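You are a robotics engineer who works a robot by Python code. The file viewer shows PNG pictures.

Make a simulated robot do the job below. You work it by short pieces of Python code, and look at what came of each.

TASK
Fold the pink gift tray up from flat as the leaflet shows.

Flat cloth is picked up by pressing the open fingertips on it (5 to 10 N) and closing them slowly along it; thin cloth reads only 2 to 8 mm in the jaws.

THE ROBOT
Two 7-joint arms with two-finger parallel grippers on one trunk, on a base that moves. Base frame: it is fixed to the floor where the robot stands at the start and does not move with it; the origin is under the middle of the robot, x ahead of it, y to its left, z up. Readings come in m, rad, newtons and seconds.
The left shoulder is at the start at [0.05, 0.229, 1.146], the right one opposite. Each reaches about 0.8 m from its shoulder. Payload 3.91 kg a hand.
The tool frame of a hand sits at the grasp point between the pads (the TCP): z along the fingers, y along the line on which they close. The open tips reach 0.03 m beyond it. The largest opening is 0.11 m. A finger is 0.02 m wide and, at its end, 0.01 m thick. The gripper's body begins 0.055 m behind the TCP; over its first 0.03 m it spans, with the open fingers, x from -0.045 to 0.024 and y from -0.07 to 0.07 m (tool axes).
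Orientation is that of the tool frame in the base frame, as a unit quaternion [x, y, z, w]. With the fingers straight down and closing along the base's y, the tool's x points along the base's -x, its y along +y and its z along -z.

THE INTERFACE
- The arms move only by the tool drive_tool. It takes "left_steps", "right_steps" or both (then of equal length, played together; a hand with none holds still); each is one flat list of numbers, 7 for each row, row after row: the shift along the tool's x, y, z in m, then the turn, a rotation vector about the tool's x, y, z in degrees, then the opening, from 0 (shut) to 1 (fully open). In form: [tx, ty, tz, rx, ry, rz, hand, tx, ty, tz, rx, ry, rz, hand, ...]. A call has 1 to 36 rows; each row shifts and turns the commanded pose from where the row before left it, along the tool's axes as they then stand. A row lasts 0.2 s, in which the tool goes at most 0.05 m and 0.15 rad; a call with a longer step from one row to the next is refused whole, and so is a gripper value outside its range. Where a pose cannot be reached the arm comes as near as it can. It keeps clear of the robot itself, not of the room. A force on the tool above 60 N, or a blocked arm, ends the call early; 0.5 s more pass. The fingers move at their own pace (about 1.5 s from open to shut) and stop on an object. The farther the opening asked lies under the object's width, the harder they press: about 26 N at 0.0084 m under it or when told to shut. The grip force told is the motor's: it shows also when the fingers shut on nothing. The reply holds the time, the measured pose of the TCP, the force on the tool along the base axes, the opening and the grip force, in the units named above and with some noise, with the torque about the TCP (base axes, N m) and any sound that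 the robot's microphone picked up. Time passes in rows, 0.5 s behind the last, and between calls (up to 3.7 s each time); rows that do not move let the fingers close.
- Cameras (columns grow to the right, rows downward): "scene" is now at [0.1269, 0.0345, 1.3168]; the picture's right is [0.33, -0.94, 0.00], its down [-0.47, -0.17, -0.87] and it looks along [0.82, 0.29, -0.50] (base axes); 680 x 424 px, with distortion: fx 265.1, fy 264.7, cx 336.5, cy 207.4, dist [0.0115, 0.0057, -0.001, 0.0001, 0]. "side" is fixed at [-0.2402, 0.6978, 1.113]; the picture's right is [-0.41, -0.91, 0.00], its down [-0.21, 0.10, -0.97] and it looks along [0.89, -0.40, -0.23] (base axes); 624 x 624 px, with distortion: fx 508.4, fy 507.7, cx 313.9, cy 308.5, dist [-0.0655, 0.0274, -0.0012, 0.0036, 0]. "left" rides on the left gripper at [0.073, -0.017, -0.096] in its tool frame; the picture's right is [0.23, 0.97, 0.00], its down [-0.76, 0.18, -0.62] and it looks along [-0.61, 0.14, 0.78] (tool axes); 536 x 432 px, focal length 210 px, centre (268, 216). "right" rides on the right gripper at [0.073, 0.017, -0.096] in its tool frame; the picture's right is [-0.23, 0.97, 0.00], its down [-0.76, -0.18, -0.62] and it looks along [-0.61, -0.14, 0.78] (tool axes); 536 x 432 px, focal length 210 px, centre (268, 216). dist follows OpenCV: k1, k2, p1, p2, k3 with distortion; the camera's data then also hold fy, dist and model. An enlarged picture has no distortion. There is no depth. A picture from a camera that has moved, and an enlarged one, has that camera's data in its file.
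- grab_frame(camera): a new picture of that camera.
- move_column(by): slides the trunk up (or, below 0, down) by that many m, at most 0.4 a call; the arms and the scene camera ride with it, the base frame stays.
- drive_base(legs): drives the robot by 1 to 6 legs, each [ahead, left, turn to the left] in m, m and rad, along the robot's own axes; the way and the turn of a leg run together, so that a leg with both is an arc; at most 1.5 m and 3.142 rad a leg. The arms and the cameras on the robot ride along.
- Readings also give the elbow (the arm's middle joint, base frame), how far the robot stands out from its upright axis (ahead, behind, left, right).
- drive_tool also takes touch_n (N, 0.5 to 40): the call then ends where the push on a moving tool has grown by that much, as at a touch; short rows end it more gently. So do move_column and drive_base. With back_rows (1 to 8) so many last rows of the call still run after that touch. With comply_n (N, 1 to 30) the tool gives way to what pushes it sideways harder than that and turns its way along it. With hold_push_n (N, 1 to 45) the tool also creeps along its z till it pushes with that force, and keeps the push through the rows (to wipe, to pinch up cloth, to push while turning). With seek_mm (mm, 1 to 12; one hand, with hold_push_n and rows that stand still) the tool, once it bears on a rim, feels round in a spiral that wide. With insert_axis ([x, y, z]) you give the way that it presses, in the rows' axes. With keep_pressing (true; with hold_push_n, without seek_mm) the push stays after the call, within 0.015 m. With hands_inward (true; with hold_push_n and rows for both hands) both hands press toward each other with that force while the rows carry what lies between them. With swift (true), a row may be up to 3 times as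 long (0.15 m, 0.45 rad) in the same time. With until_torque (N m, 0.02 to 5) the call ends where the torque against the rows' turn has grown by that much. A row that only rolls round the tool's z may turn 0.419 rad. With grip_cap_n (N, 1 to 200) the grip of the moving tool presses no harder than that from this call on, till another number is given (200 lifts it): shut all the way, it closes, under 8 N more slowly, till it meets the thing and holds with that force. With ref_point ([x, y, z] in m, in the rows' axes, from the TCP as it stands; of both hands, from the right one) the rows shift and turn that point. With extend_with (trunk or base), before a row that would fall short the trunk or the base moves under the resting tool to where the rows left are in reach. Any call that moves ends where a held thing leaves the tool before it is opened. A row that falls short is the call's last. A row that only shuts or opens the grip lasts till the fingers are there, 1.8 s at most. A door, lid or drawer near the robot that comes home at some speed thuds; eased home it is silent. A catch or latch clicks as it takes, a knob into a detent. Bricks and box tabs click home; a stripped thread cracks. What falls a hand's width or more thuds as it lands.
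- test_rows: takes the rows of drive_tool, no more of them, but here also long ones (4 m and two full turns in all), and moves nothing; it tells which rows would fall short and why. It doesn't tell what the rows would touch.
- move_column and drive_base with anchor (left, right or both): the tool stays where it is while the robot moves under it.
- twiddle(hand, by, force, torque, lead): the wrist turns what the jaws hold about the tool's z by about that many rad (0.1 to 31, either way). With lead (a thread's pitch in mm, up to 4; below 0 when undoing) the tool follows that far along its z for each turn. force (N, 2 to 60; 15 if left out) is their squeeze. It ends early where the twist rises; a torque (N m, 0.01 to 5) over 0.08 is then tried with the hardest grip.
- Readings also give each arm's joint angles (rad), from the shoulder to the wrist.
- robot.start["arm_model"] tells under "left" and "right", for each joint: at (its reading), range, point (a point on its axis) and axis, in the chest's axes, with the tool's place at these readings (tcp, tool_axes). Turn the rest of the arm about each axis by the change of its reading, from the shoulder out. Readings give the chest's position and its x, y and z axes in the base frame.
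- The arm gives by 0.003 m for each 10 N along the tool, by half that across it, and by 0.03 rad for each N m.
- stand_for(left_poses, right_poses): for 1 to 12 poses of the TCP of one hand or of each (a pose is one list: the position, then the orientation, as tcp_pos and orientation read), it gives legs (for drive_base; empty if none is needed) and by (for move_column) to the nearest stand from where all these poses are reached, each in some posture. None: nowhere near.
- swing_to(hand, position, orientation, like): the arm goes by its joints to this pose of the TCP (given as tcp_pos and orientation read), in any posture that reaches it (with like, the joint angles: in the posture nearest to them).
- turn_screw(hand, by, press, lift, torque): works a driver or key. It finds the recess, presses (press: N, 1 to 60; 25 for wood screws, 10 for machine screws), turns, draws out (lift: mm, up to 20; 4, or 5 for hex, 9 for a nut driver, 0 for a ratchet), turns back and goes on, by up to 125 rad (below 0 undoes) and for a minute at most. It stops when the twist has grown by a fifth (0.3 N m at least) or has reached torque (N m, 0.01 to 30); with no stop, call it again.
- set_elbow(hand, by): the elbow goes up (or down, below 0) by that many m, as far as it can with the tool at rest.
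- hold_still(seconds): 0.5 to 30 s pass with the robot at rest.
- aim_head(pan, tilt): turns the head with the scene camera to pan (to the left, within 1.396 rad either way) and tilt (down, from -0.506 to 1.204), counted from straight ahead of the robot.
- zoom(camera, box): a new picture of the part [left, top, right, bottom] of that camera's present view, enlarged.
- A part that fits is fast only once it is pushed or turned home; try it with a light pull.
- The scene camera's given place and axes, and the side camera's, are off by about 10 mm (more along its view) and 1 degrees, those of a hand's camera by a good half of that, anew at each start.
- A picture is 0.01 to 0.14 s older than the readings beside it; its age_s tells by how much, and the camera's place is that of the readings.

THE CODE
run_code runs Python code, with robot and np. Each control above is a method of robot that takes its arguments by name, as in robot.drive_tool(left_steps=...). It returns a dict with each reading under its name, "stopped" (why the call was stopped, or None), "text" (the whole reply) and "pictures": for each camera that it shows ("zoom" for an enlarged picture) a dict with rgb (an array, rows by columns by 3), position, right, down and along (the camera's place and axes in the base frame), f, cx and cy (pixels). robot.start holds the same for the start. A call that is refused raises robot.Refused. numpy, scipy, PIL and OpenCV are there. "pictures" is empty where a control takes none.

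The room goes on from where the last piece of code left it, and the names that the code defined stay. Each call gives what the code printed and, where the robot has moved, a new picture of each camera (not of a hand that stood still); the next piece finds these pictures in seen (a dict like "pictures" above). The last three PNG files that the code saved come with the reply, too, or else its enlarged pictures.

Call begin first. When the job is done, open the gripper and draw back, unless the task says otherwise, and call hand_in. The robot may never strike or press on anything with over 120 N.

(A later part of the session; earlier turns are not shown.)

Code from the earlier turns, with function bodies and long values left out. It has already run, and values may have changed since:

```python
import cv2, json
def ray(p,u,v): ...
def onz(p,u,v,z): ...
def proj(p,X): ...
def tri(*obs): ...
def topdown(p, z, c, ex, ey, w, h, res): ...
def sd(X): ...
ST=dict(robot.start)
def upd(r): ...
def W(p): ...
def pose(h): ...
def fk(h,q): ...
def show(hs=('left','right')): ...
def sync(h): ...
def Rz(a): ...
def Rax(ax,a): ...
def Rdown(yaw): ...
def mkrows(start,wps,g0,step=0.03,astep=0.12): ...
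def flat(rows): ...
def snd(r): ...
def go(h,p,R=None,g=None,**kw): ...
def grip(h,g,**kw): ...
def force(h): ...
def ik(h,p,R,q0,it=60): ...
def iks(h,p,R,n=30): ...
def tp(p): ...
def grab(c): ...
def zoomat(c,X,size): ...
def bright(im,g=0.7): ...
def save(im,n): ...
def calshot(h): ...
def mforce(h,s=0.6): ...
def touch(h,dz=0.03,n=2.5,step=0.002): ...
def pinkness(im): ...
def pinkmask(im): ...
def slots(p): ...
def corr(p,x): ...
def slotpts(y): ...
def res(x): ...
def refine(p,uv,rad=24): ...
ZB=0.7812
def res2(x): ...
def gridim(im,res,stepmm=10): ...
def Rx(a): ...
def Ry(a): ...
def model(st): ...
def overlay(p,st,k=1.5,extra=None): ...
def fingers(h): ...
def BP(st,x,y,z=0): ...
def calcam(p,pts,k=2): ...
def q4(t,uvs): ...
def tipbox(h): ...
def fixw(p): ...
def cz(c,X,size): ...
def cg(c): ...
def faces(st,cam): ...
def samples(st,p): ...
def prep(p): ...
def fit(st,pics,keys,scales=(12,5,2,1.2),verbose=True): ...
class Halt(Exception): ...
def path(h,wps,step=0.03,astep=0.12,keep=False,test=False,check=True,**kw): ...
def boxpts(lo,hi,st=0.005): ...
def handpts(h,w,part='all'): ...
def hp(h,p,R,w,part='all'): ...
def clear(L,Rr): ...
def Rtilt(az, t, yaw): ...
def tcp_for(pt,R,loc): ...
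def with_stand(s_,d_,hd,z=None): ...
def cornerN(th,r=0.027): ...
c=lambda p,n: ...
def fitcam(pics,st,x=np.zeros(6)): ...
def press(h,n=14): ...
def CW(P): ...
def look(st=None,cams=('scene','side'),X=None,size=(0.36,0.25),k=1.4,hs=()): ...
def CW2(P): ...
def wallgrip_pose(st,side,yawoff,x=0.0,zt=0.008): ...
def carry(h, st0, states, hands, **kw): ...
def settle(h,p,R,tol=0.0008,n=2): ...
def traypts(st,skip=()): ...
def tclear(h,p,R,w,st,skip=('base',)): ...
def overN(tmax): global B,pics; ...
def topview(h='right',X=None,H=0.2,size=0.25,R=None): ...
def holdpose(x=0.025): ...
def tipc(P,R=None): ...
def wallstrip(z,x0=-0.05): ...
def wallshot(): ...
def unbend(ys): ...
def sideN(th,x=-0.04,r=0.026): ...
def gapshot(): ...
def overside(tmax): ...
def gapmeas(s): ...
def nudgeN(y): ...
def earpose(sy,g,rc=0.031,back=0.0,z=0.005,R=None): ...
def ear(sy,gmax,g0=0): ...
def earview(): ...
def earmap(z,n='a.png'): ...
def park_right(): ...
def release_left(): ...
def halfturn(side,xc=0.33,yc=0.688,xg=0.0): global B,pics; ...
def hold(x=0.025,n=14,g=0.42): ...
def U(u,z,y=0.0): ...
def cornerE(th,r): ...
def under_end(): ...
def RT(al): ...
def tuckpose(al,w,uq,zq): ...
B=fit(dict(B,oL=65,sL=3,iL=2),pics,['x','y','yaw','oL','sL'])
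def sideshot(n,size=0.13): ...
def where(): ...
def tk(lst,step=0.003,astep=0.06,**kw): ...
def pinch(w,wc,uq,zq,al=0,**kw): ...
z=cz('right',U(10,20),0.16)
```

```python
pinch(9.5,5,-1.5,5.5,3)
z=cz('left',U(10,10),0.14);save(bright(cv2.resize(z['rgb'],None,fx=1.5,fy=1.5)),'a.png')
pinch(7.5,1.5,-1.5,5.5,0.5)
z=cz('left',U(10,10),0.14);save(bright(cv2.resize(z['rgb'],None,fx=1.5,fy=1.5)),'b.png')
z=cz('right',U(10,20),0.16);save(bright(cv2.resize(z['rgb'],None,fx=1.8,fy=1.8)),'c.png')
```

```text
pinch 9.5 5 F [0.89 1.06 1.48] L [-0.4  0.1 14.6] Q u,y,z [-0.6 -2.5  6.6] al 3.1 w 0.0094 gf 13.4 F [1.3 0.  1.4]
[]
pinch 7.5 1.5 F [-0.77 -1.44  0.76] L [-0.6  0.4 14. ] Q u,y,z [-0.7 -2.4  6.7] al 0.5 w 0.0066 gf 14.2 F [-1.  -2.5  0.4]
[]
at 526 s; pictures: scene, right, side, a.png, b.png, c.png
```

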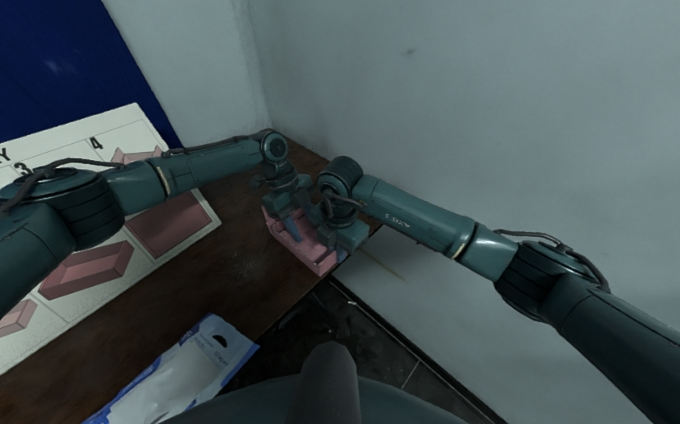

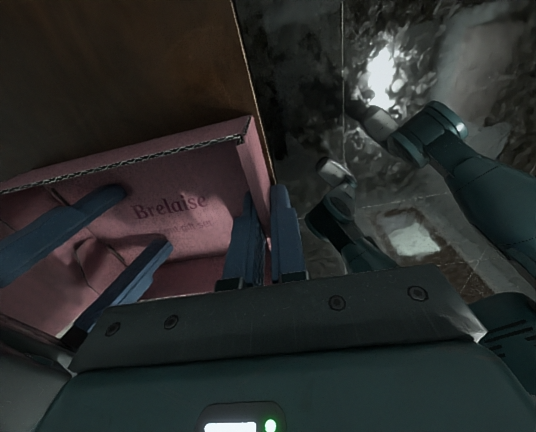

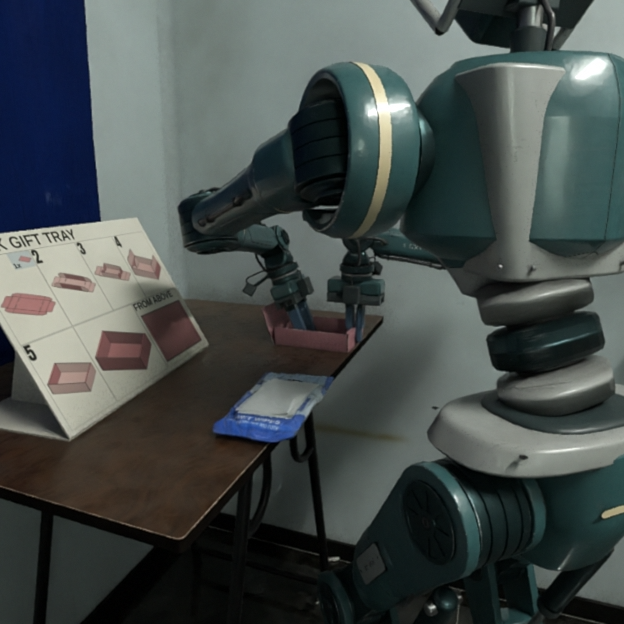

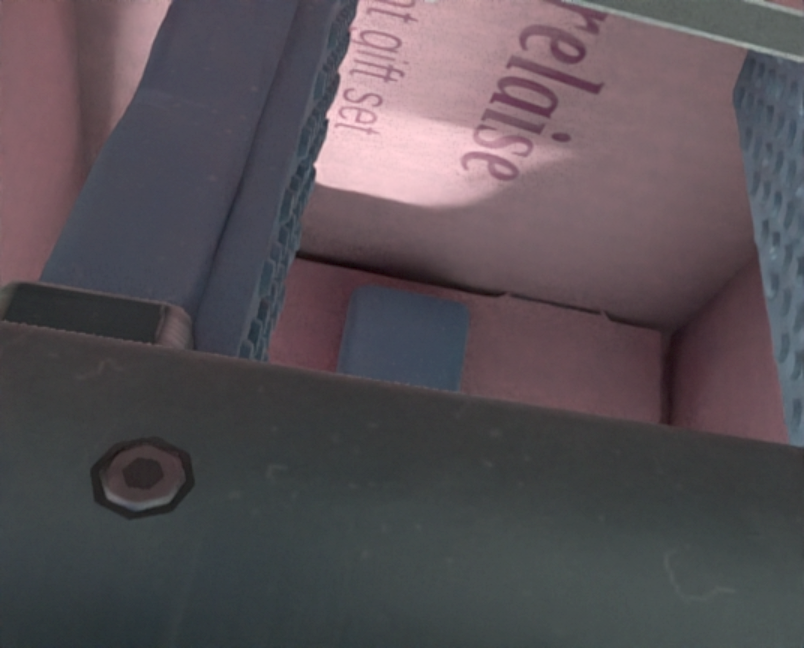

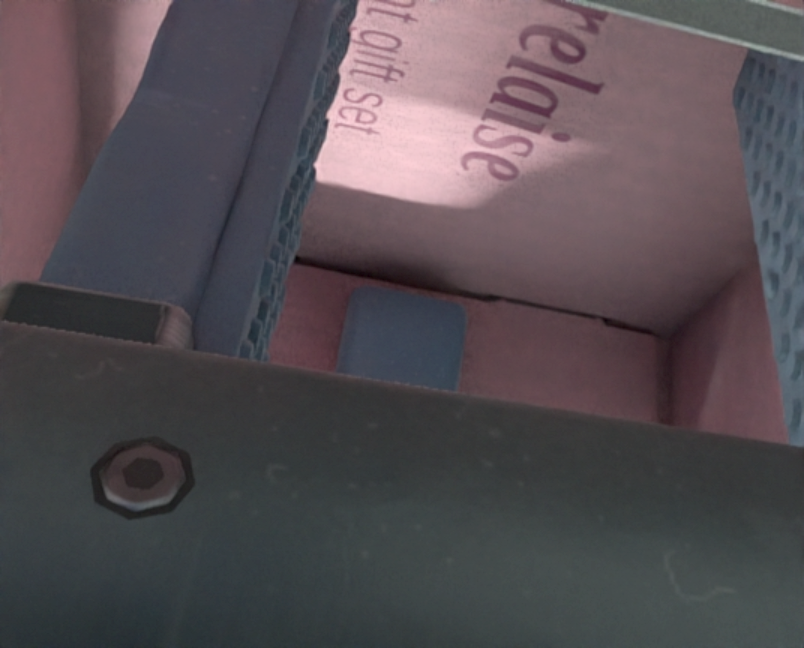

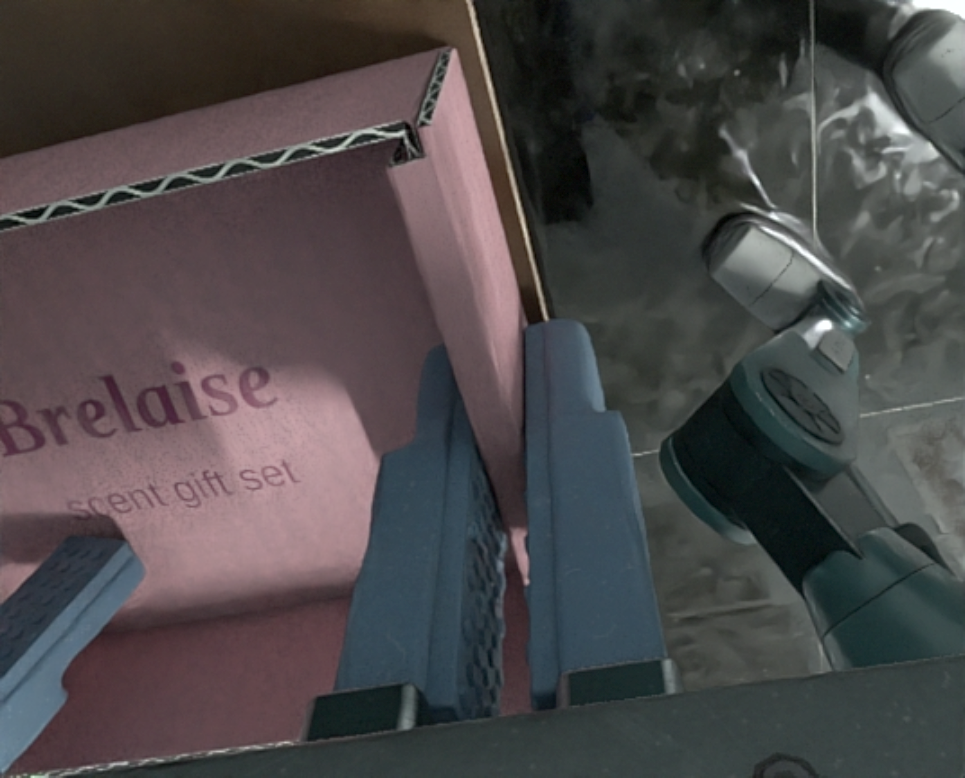

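```python
def leftshot(n,size=0.10,X=None):
    z=cz('left',U(6,3,-0.02) if X is None else X,size);save(bright(cv2.resize(z['rgb'],None,fx=1.6,fy=1.6,interpolation=cv2.INTER_CUBIC),0.6),n)
leftshot('a.png')
pinch(7.5,7.5,-1.5,5.5,0)
leftshot('b.png')
pinch(11,11,-2.5,5.5,0)
leftshot('c.png');print(ST['text'])
```

```text
pinch 7.5 7.5 F [-0.77 -1.63  1.23] L [ 0.1  0.6 13.3] Q u,y,z [-1.  -2.6  6.6] al 0.2 w 0.0074 gf 1.3 F [-0.2 -1.8  1.2]
[]
pinch 11 11 F [-0.25  0.03  0.06] L [-1.   0.4 13.3] Q u,y,z [-1.8 -1.7  7.8] al -0.3 w 0.0112 gf 0.1 F [ 0.3 -1.   0.5]
[]
t: 529.2
left_tcp_pos: [0.74, 0.288, 0.8118]
left_orientation: [0.887, 0.421, -0.173, 0.085]
left_contact_force: [-0.4, 1.0, 13.3]
left_mean force: [-0.11, -0.1, 14.2]
left_still pressing with: 14
left_ft_torque: [0.07, 0.17, -0.03]
left_grip_width: 0.047
left_grasp_force: 0.2
left_joint angles: [1.25, 0.367, -1.501, 1.033, 1.731, -1.368, -1.593]
left_elbow: [0.5549, 0.5268, 1.0506]
right_tcp_pos: [0.6628, 0.2077, 0.819]
right_orientation: [0.927, -0.374, -0.002, 0.002]
right_contact_force: [-0.5, -0.9, 0.5]
right_mean force: [-0.16, 0.19, 0.06]
right_ft_torque: [0.03, -0.02, -0.02]
right_grip_width: 0.0112
right_grasp_force: 0.1
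right_joint angles: [0.977, 0.131, -1.185, 1.4, -2.204, 1.723, 1.812]
right_elbow: [0.5015, -0.0404, 0.9741]
trunk travel left (down, up): [-0.362, 0.141]
robot x, y, heading: [0.2064, 0.2265, -0.059]
stands out: [0.625, 0.295, 0.386, 0.318]
chest position: [0.205, 0.2266, 1.1428]
chest axes: [[0.9983, -0.0589, 0.0012], [0.0589, 0.9983, 0.0002], [-0.0012, -0.0001, 1.0]]
head pan, tilt: [0.051, 0.799]
at 529 s; pictures: scene, right, side, a.png, b.png, c.png
```

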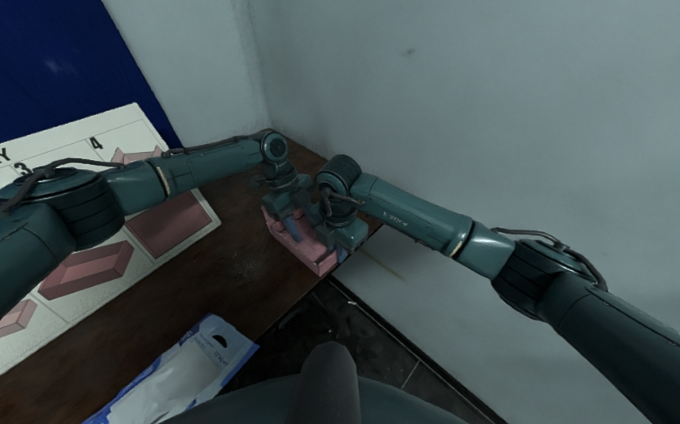

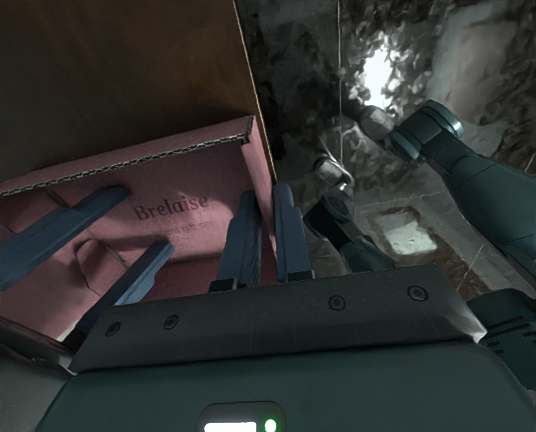

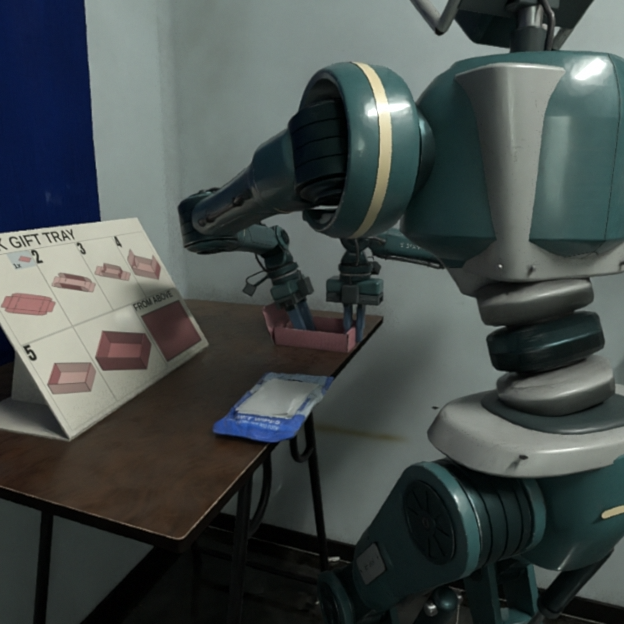

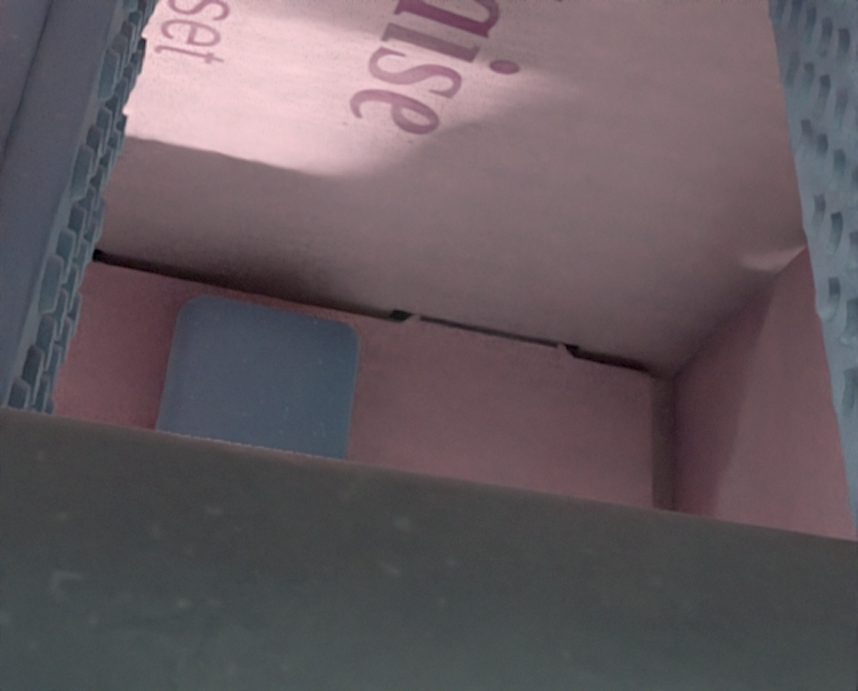

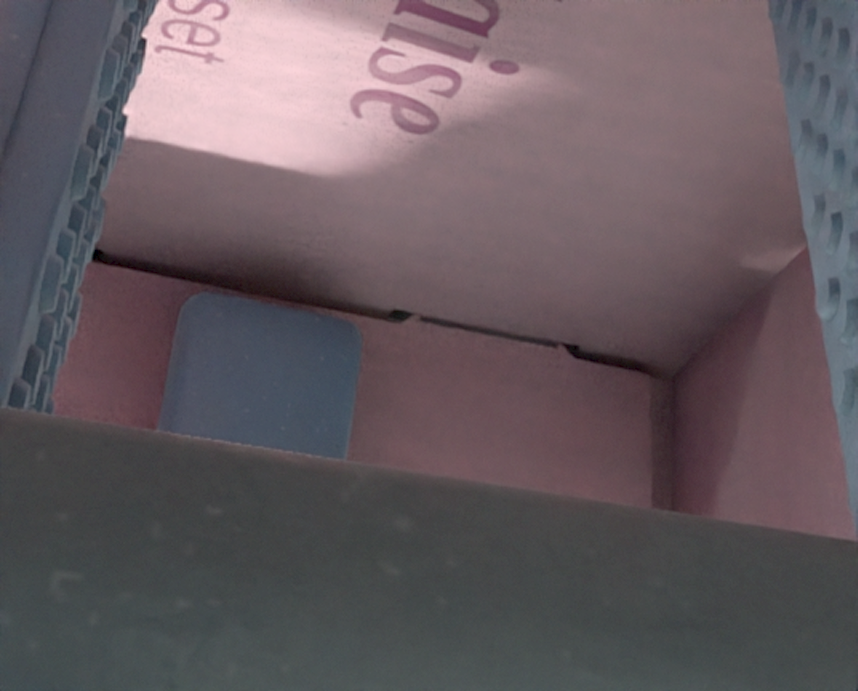

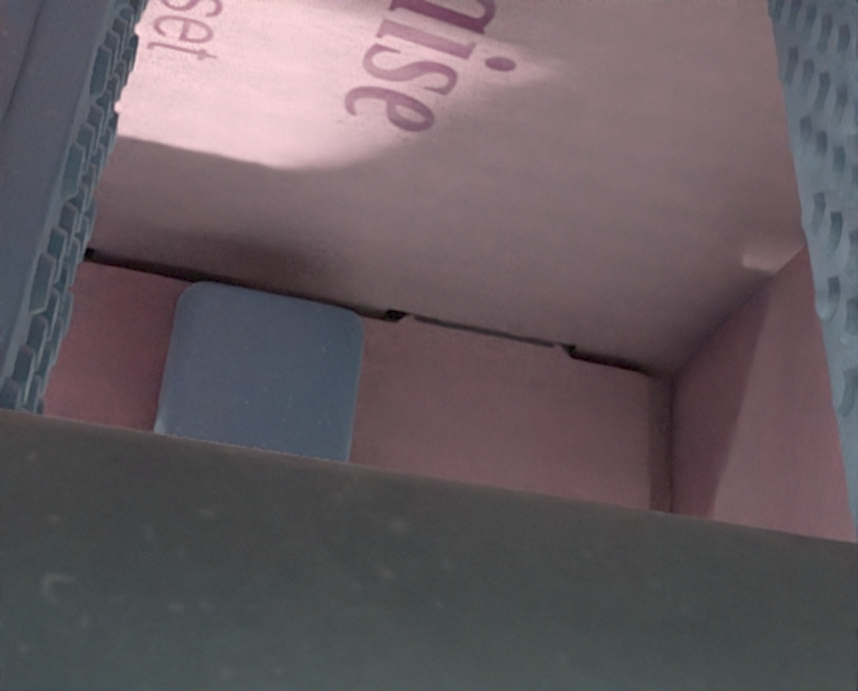

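```python
LOG=[]
def extra(t): return [l for l in t.split('\n') if not l.startswith(('left_','right_','t:','trunk','robot x','stands','chest','head','right joints','left joints'))]
def snd(r):
    e=extra(r['text'])
    if e: print('  >>',e)
pinch(18,18,-6,6,0)
path('right',[tuckpose(0,18,-6,30),tuckpose(3,18,-6,52)],step=0.008,keep=True)
sideshot('a.png');leftshot('b.png')
grip('right',0.0)
Rp=RT(0);P=tcp_for(U(3,44),Rp,[0,0,0.03])
go('right',P,Rp,keep=True,step=0.01);settle('right',P,Rp)
r=go('right',P-[0,0,0.012],Rp,keep=True,step=0.001,touch_n=3);snd(r);print(mforce('right').round(1),(pose('right')[0][2]-0.03-ZB)*1000)
r=upd(robot.drive_tool(right_steps=flat([[0,0,0,0,0,0,0]]*8),hold_push_n=8));snd(r);print(force('right').round(1),(pose('right')[0][2]-0.03-ZB)*1000)
leftshot('c.png')
```

```text
pinch 18 18 F [0.09 0.03 0.24] L [ 0.2  0.2 14.9] Q u,y,z [-5.1 -1.5  7.8] al -0.1 w 0.0184 gf 0.0 F [-0.6 -0.3  0.1]
[]
STOP stopped in row 7 (right hand): the force on the tool changed by as much as was asked; the commanded pose now l
  >> ["stopped in row 7 (right hand): the force on the tool changed by as much as was asked; the commanded pose now lies on the row's line, as far along as the tool got"]
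[-0.  -0.5  1.2] 40.099999999999916
[-0.2 -1.3  6.8] 39.69999999999996
at 539 s; pictures: scene, right, side, a.png, b.png, c.png
```

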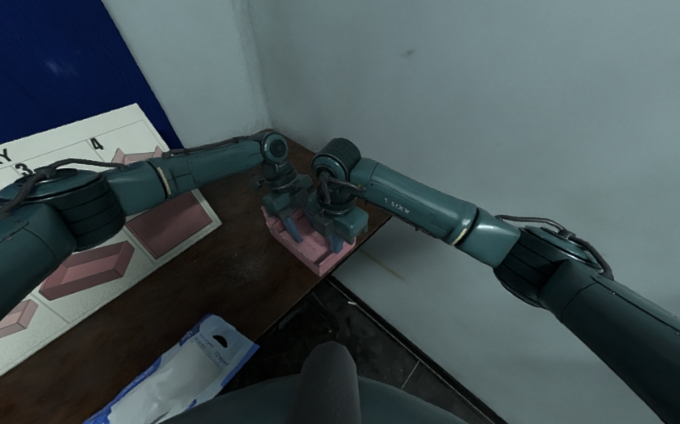

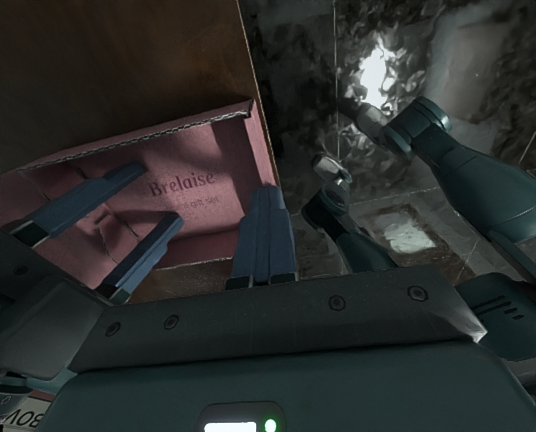

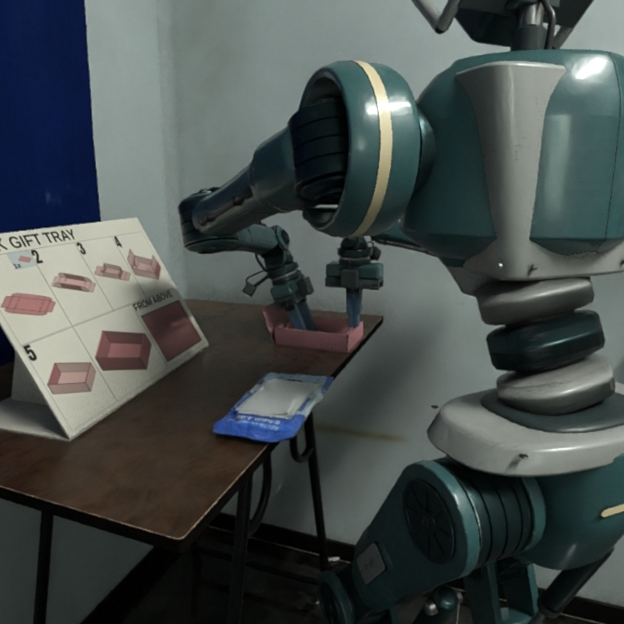

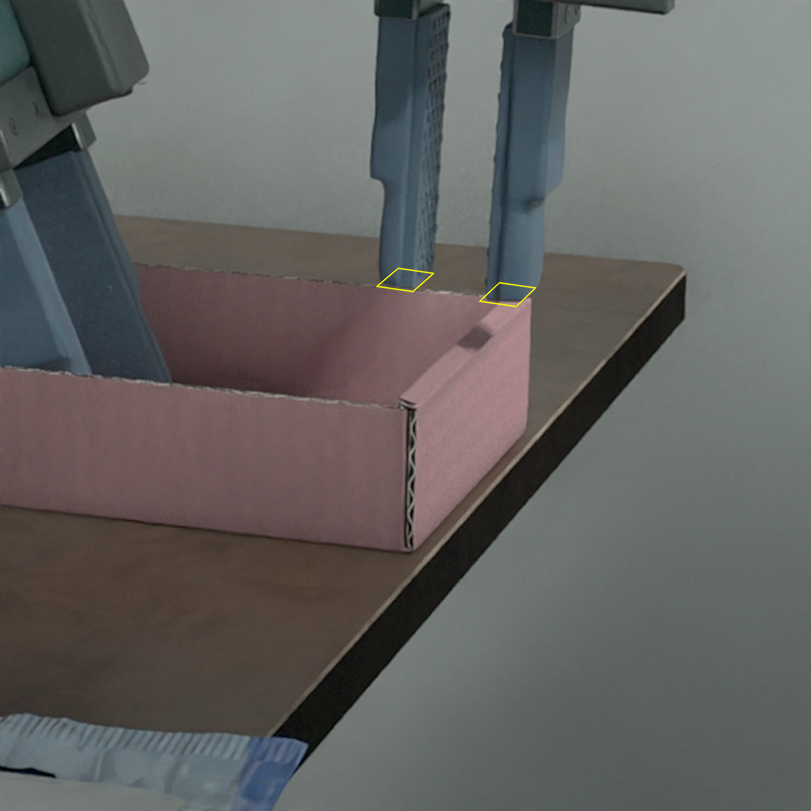

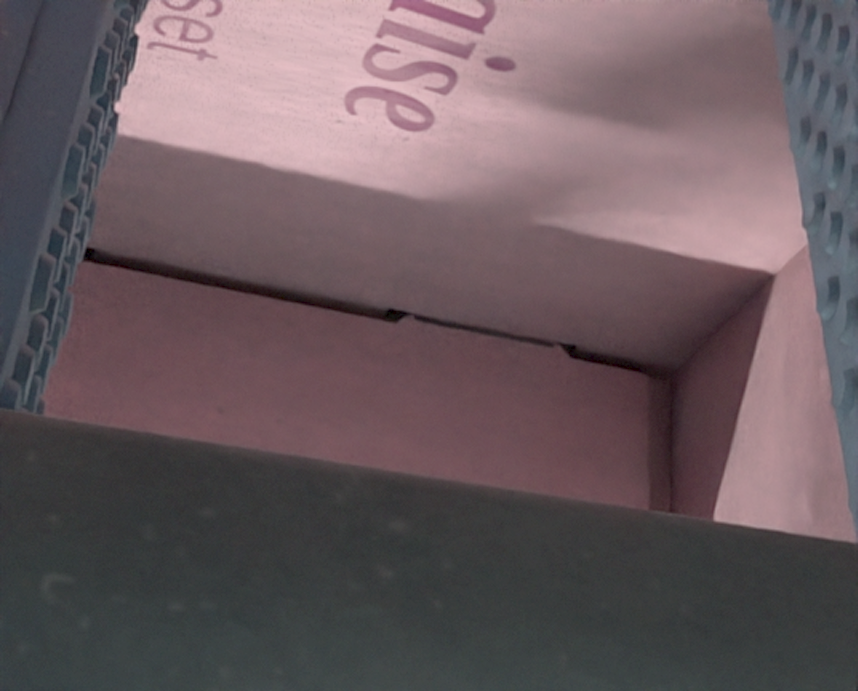

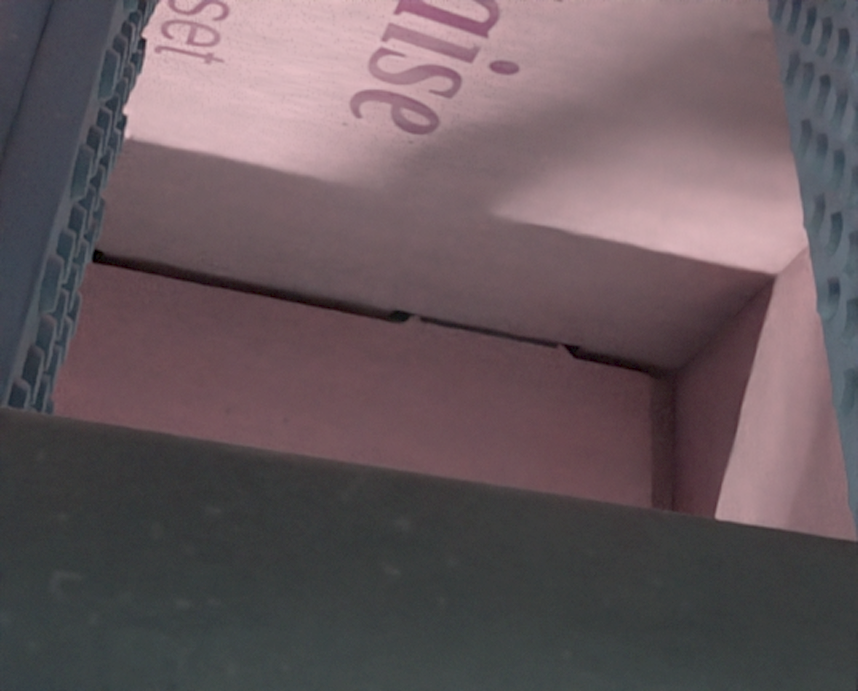

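```python
go('right',pose('right')[0]+[0,0,0.008],Rp,step=0.004)
Rq=RT(12);P=tcp_for(U(4.5,44),Rq,[0,0.0095,0.03])
print(clear((*pose('left'),0.046),(P,Rq,0)))
go('right',P,Rq,step=0.005);settle('right',P,Rq)
def low(): 
    p,R=pose('right');return (Rz(B['yaw']).T@(p+R@[0,0.0095,0.03]-U(0,0))*1000).round(1)
r=go('right',P-[0,0,0.012],Rq,keep=True,step=0.001,touch_n=3);print(mforce('right').round(1),low())
z=cz('right',U(5,35),0.07);save(bright(cv2.resize(z['rgb'],None,fx=1.5,fy=1.5)),'a.png')
r=upd(robot.drive_tool(right_steps=flat([[0,0,0,0,0,0,0]]*8),hold_push_n=8,insert_axis=[float(v) for v in Rq.T@[0,0,-1.]]));snd(r);print(force('right').round(1),low())
leftshot('c.png');sideshot('b.png',0.1)
```

```text
(np.float64(0.041), array([0.305, 0.671, 0.925]), np.float64(0.435))
STOP stopped in row 8 (right hand): the force on the tool changed by as much as was asked; the commanded pose now l
[-0.2 -0.8  1. ] [ 3.9 -0.4 38.3]
[ 0.7  1.7 -0.2] [ 5.6 -0.2 34.4]
at 547 s; pictures: scene, right, side, a.png, c.png, b.png
```

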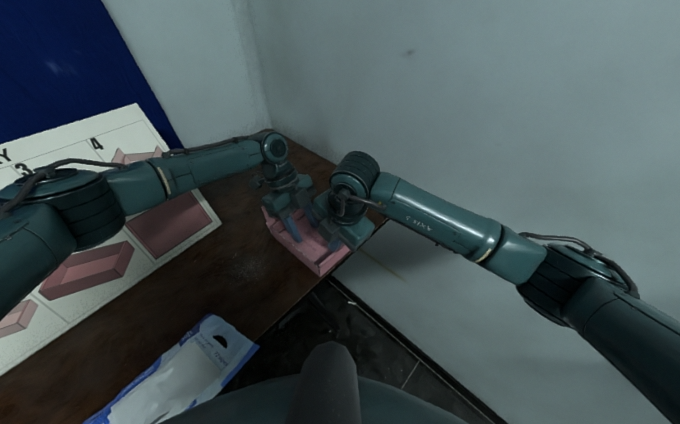

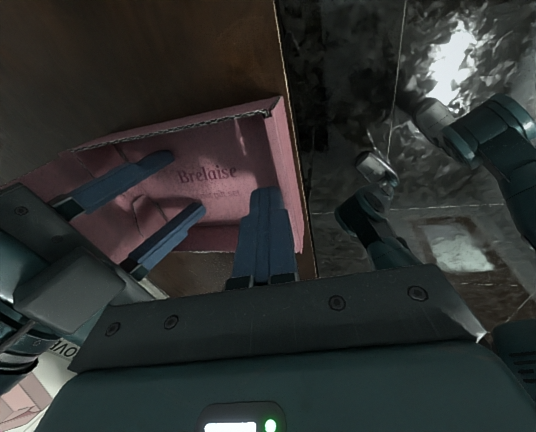

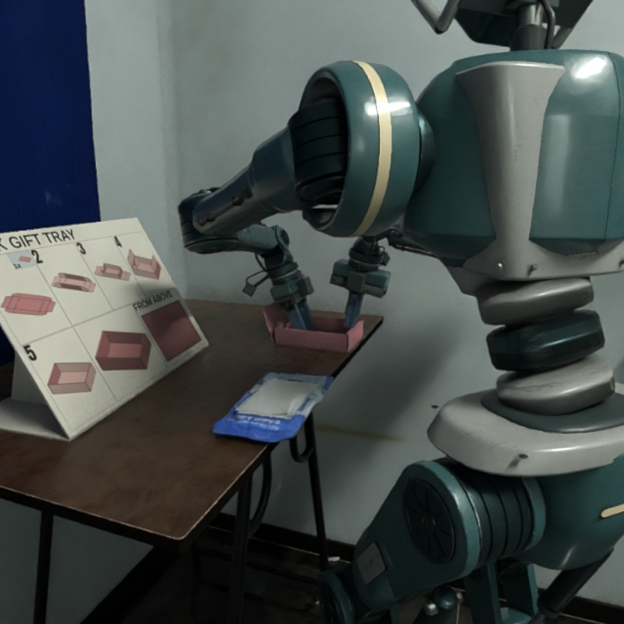

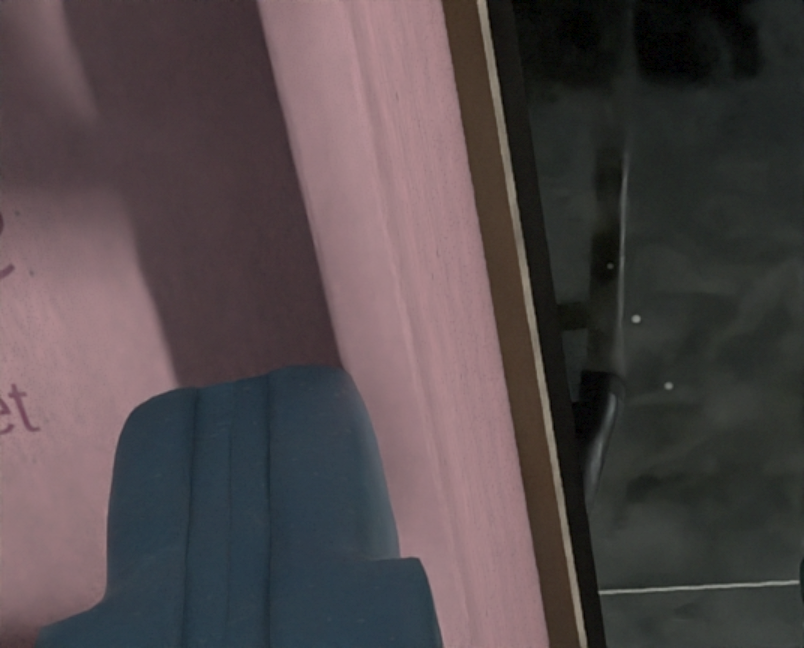

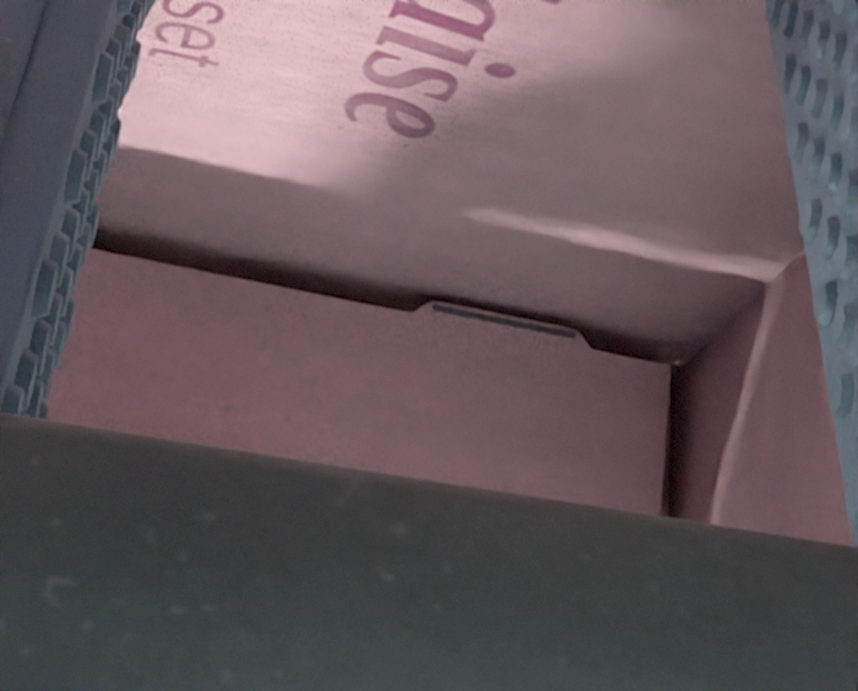

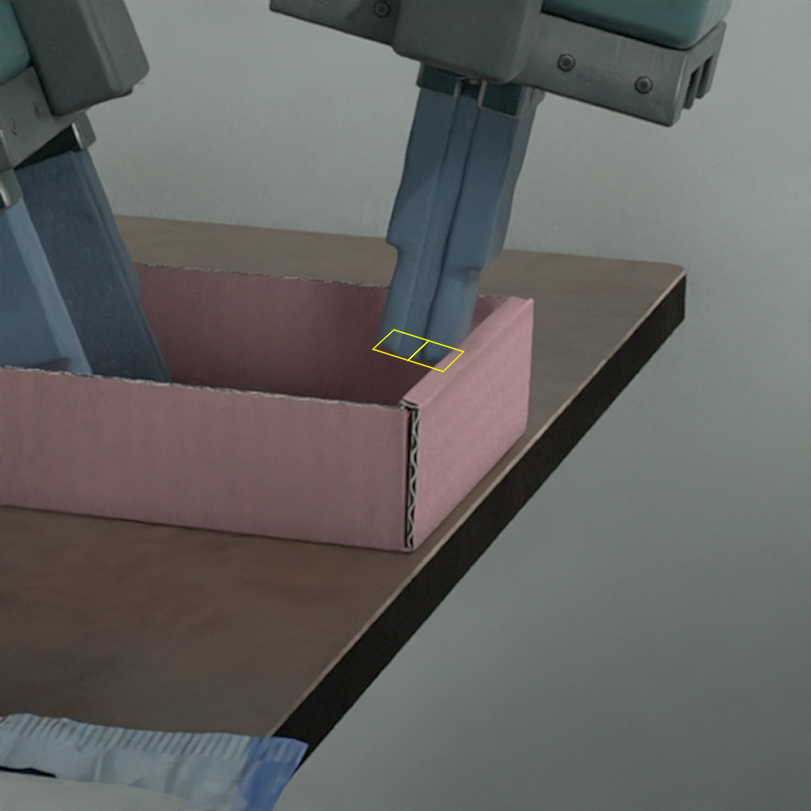

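```python
print({k:v for k,v in ST.items() if k not in robot.start})
z=cz('left',U(10,2,-0.03),0.03);save(bright(cv2.resize(z['rgb'],None,fx=1.6,fy=1.6,interpolation=cv2.INTER_CUBIC),0.6),'a.png')
X=model(B)['iR'][3:5].mean(0)
z=cz('left',X,0.035);save(bright(cv2.resize(z['rgb'],None,fx=1.6,fy=1.6,interpolation=cv2.INTER_CUBIC),0.6),'b.png')
X=model(B)['iR'][7:9].mean(0)
z=cz('left',X,0.035);save(bright(cv2.resize(z['rgb'],None,fx=1.6,fy=1.6,interpolation=cv2.INTER_CUBIC),0.6),'c.png')
```

```text
{"right joints allow a turn about the tool's z of": [1.571, -5.061], "left joints allow a turn about the tool's z of": [1.396, -4.712], 'left_mean force': [0.67, 0.27, 13.58], 'right_mean force': [-1.05, -0.68, 5.85], 'stopped in row 7 (right hand)': "the force on the tool changed by as much as was asked; the commanded pose now lies on the row's line, as far along as the tool got", 'stopped in row 6 (right hand)': "the force on the tool changed by as much as was asked; the commanded pose now lies on the row's line, as far along as the tool got", 'stopped in row 9 (right hand)': "the force on the tool changed by as much as was asked; the commanded pose now lies on the row's line, as far along as the tool got", 'right hand out of reach, approached as far as the arm can': 'row 6 (row 6: the arm is stretched; short by 0.001 m and 0.0 rad)', 'stopped in row 10 (right hand)': "the force on the tool changed by as much as was asked; the commanded pose now lies on the row's line, as far along as the tool got", 'stopped in row 10 (left hand)': "the force on the tool changed by as much as was asked; the commanded pose now lies on the row's line, as far along as the tool got", 'left_still pressing with': 14, 'stopped in row 7 (left hand)': "the force on the tool changed by as much as was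 asked; the commanded pose now lies on the row's line, as far along as the tool got", 'stopped in row 6 (left hand)': "the force on the tool changed by as much as was asked; the commanded pose now lies on the row's line, as far along as the tool got", 'stopped in row 8 (left hand)': "the force on the tool changed by as much as was asked; the commanded pose now lies on the row's line, as far along as the tool got", 'stopped in row 5 (left hand)': "the force on the tool changed by as much as was asked; the commanded pose now lies on the row's line, as far along as the tool got", 'stopped in row 4 (right hand)': 'the held thing left the tool; the commanded pose is now the measured one', 'stopped in row 3 (right hand)': 'the held thing left the tool; the commanded pose is now the measured one', 'stopped in row 8 (right hand)': "the force on the tool changed by as much as was asked; the commanded pose now lies on the row's line, as far along as the tool got"}
at 547 s; pictures: a.png, b.png, c.png
```

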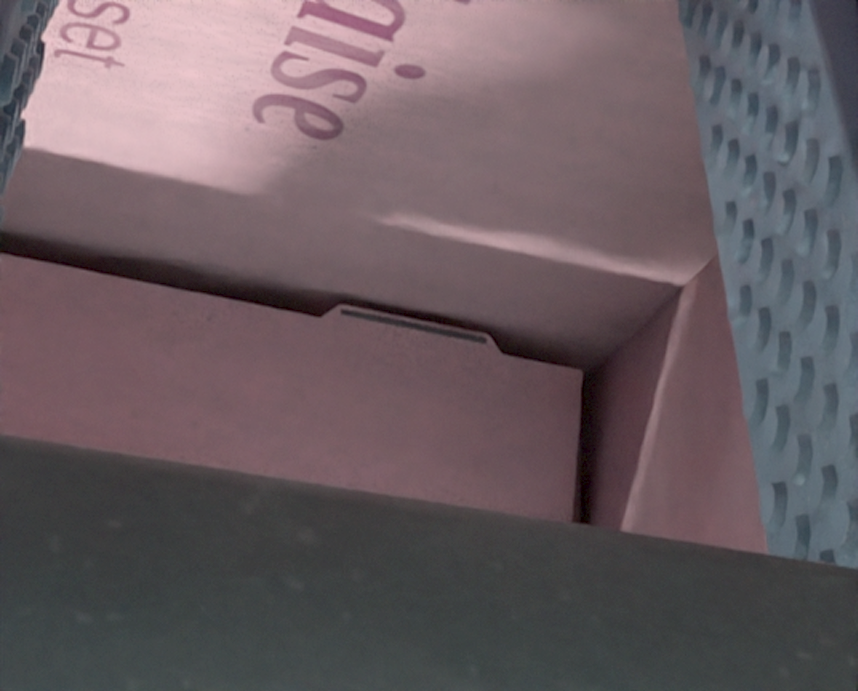

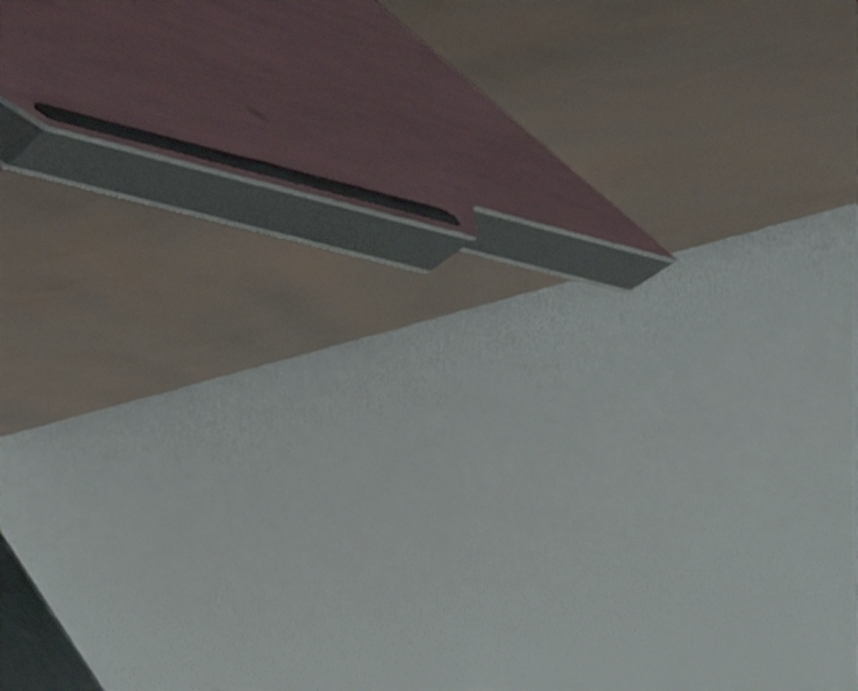

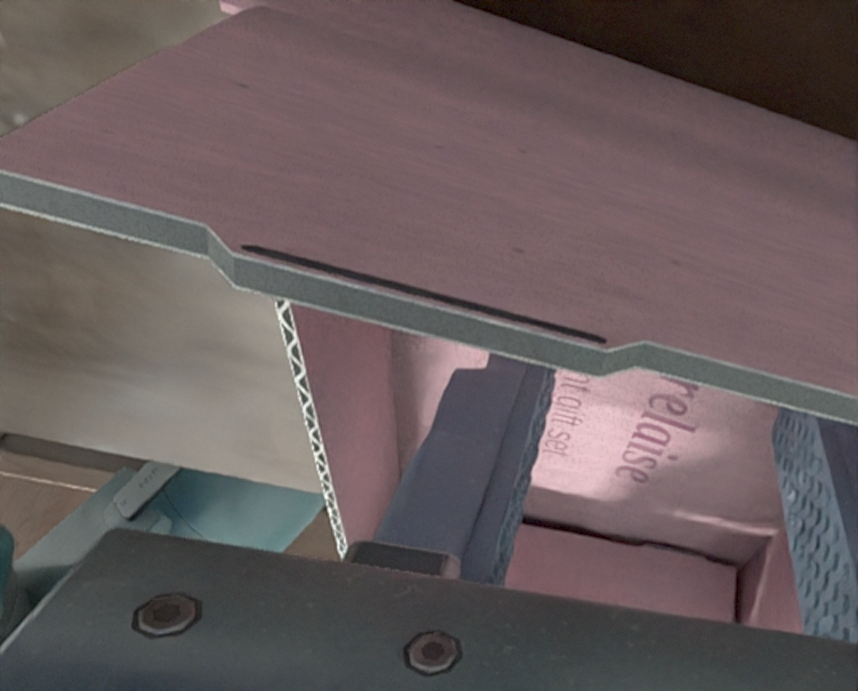

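```python
p,R=pose('right')
path('right',[(p+Rz(B['yaw'])@[0.003,0,0.008],R),(p+Rz(B['yaw'])@[0.0,0,0.03],R)],step=0.004)
go('right',*tuckpose(10,36,-18,62),g=36/110,keep=True,step=0.01);settle('right',*tuckpose(10,36,-18,62))
sideshot('b.png');leftshot('c.png',0.14,U(10,10))
z=cz('right',U(5,25),0.17);save(bright(cv2.resize(z['rgb'],None,fx=1.8,fy=1.8)),'a.png')
```

```text
at 550 s; pictures: scene, right, side, b.png, c.png, a.png
```

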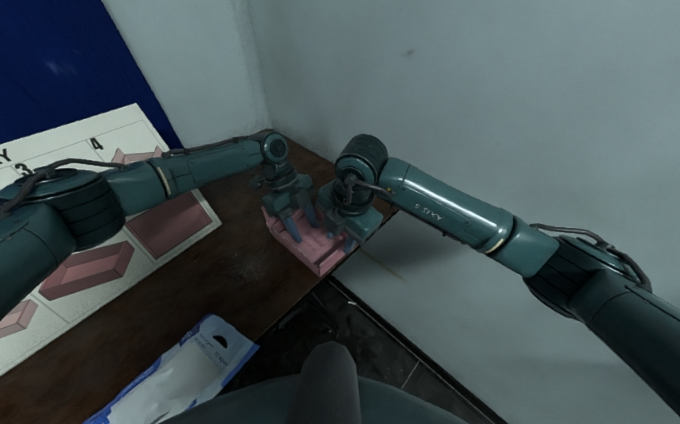

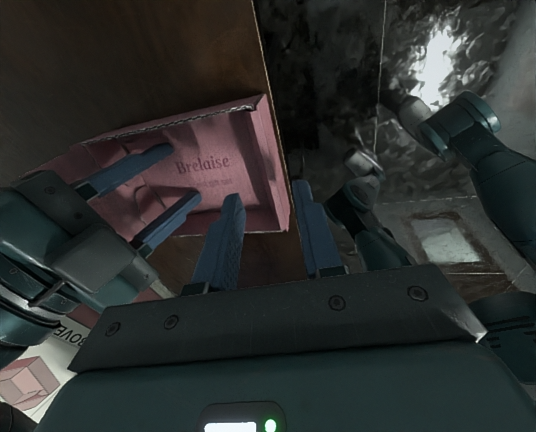

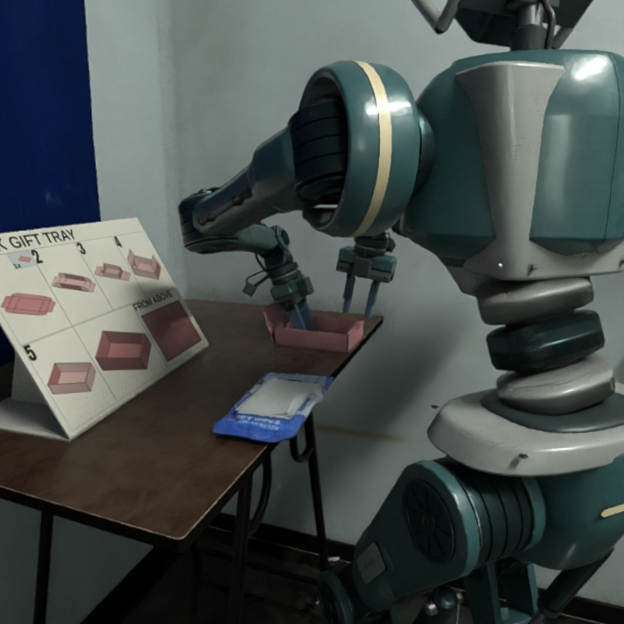

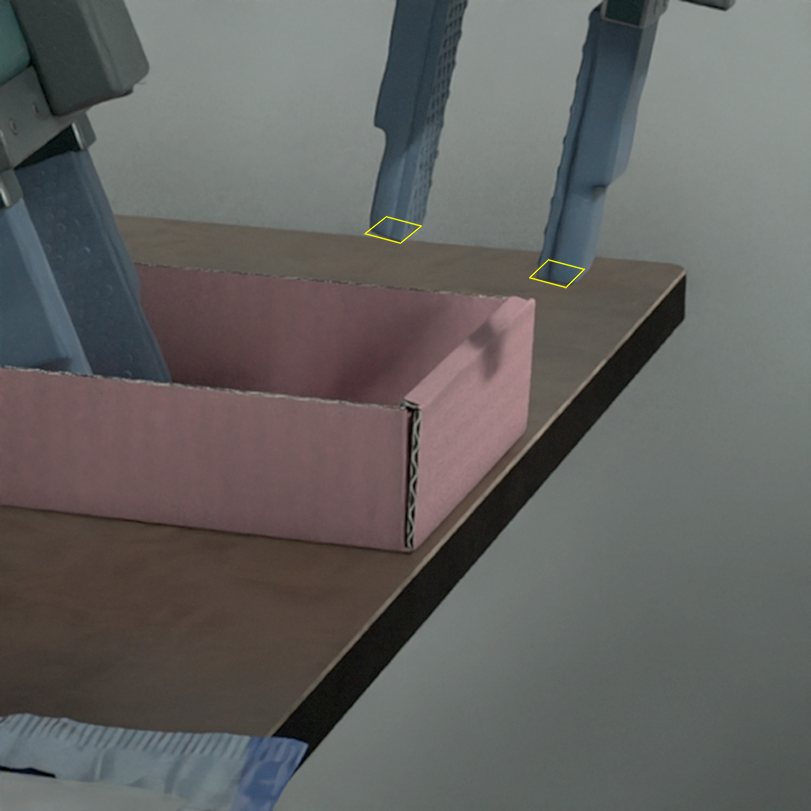

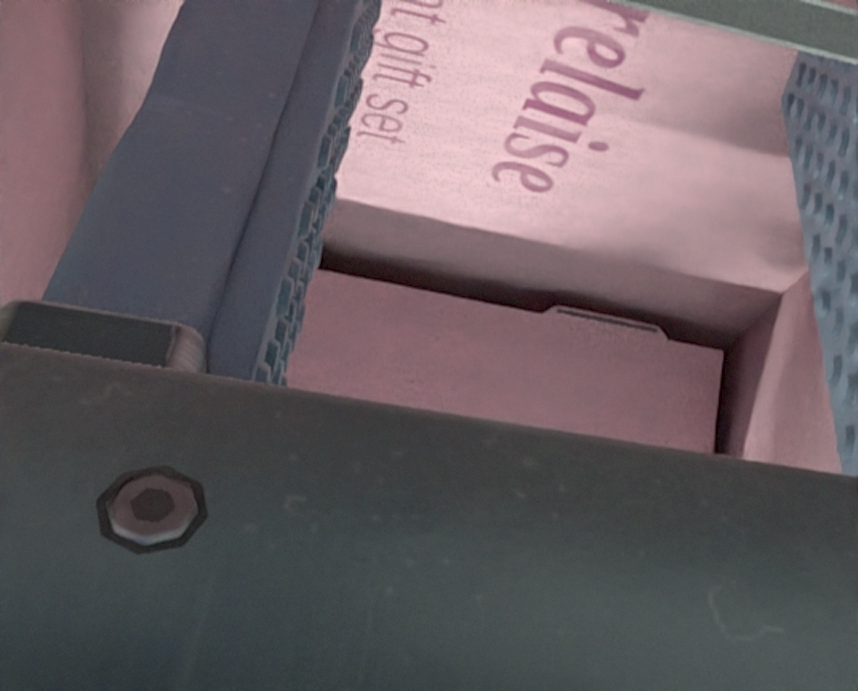

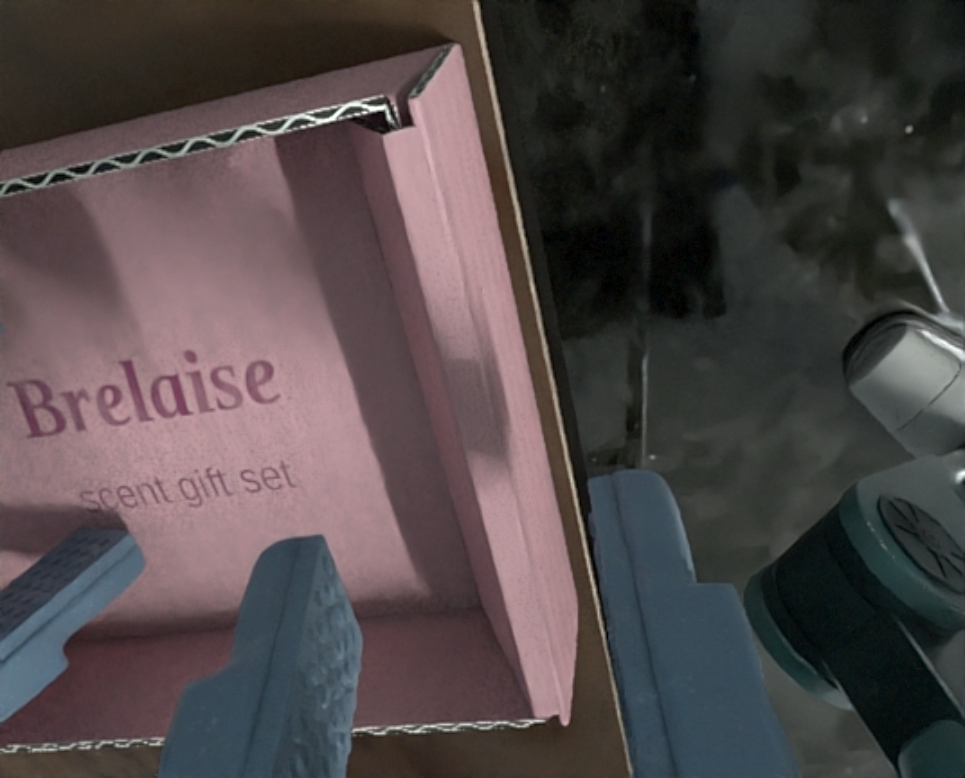

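```python
print(clear((*pose('left'),0.046),(*tuckpose(6,30,-7,10),0.030)))
r=tk([(6,30,-7,45),(6,30,-7,12)],step=0.008)
r=tk([(3,25,-2.5,10),(0,20,-1.8,8),(0,20,-1.8,6)],step=0.0015)
pinch(16.5,14,-1.5,6,1,grip_cap_n=18)
pinch(13.5,10,-1.5,6.5,4)
pinch(9.5,5,-1.5,6.5,3)
pinch(7.2,1.5,-1.3,6.5,0)
leftshot('a.png');sideshot('b.png',0.1)
```

```text
(np.float64(0.024), array([0.305, 0.675, 0.885]), np.float64(0.435))
(6, 30, -7, 12) F [ 0.36 -0.44  0.13] L [-0.4 -0.4 14.1] Q u,y,z [-5.9 -0.6 11.3] al 6.0 w 0.0297 gf 0.0 F [-0.2 -0.2 -0.7]
(0, 20, -1.8, 6) F [ 0.57 -0.39  0.54] L [-0.1 -0.5 13. ] Q u,y,z [-1.   0.8  6. ] al 0.1 w 0.0202 gf 0.3 F [ 0.1 -0.3  0.7]
pinch 16.5 14 F [ 1.25 -3.1   1.11] L [-0.1  0.4 14. ] Q u,y,z [-0.9 -0.4  5.1] al 0.7 w 0.0146 gf 1.6 F [ 0.9 -3.5  0.9]
[]
pinch 13.5 10 F [-1.1  -2.27 -1.49] L [ 0.1  0.1 13.2] Q u,y,z [ 0.6 -1.3  4.8] al 3.7 w 0.0108 gf 3.6 F [-1.  -2.1 -1.4]
[]
pinch 9.5 5 F [0.78 0.46 0.88] L [-0.1  1.1 13.6] Q u,y,z [-0.3 -0.3  5.5] al 3.0 w 0.0077 gf 7.1 F [0.9 0.4 0.7]
[]
pinch 7.2 1.5 F [ 0.72 -1.18  3.55] L [-0.3  0.9 14.7] Q u,y,z [-0.4 -0.2  5.6] al -0.1 w 0.006 gf 13.6 F [ 0.3 -0.7  3.7]
[]
at 563 s; pictures: scene, right, side, a.png, b.png
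```

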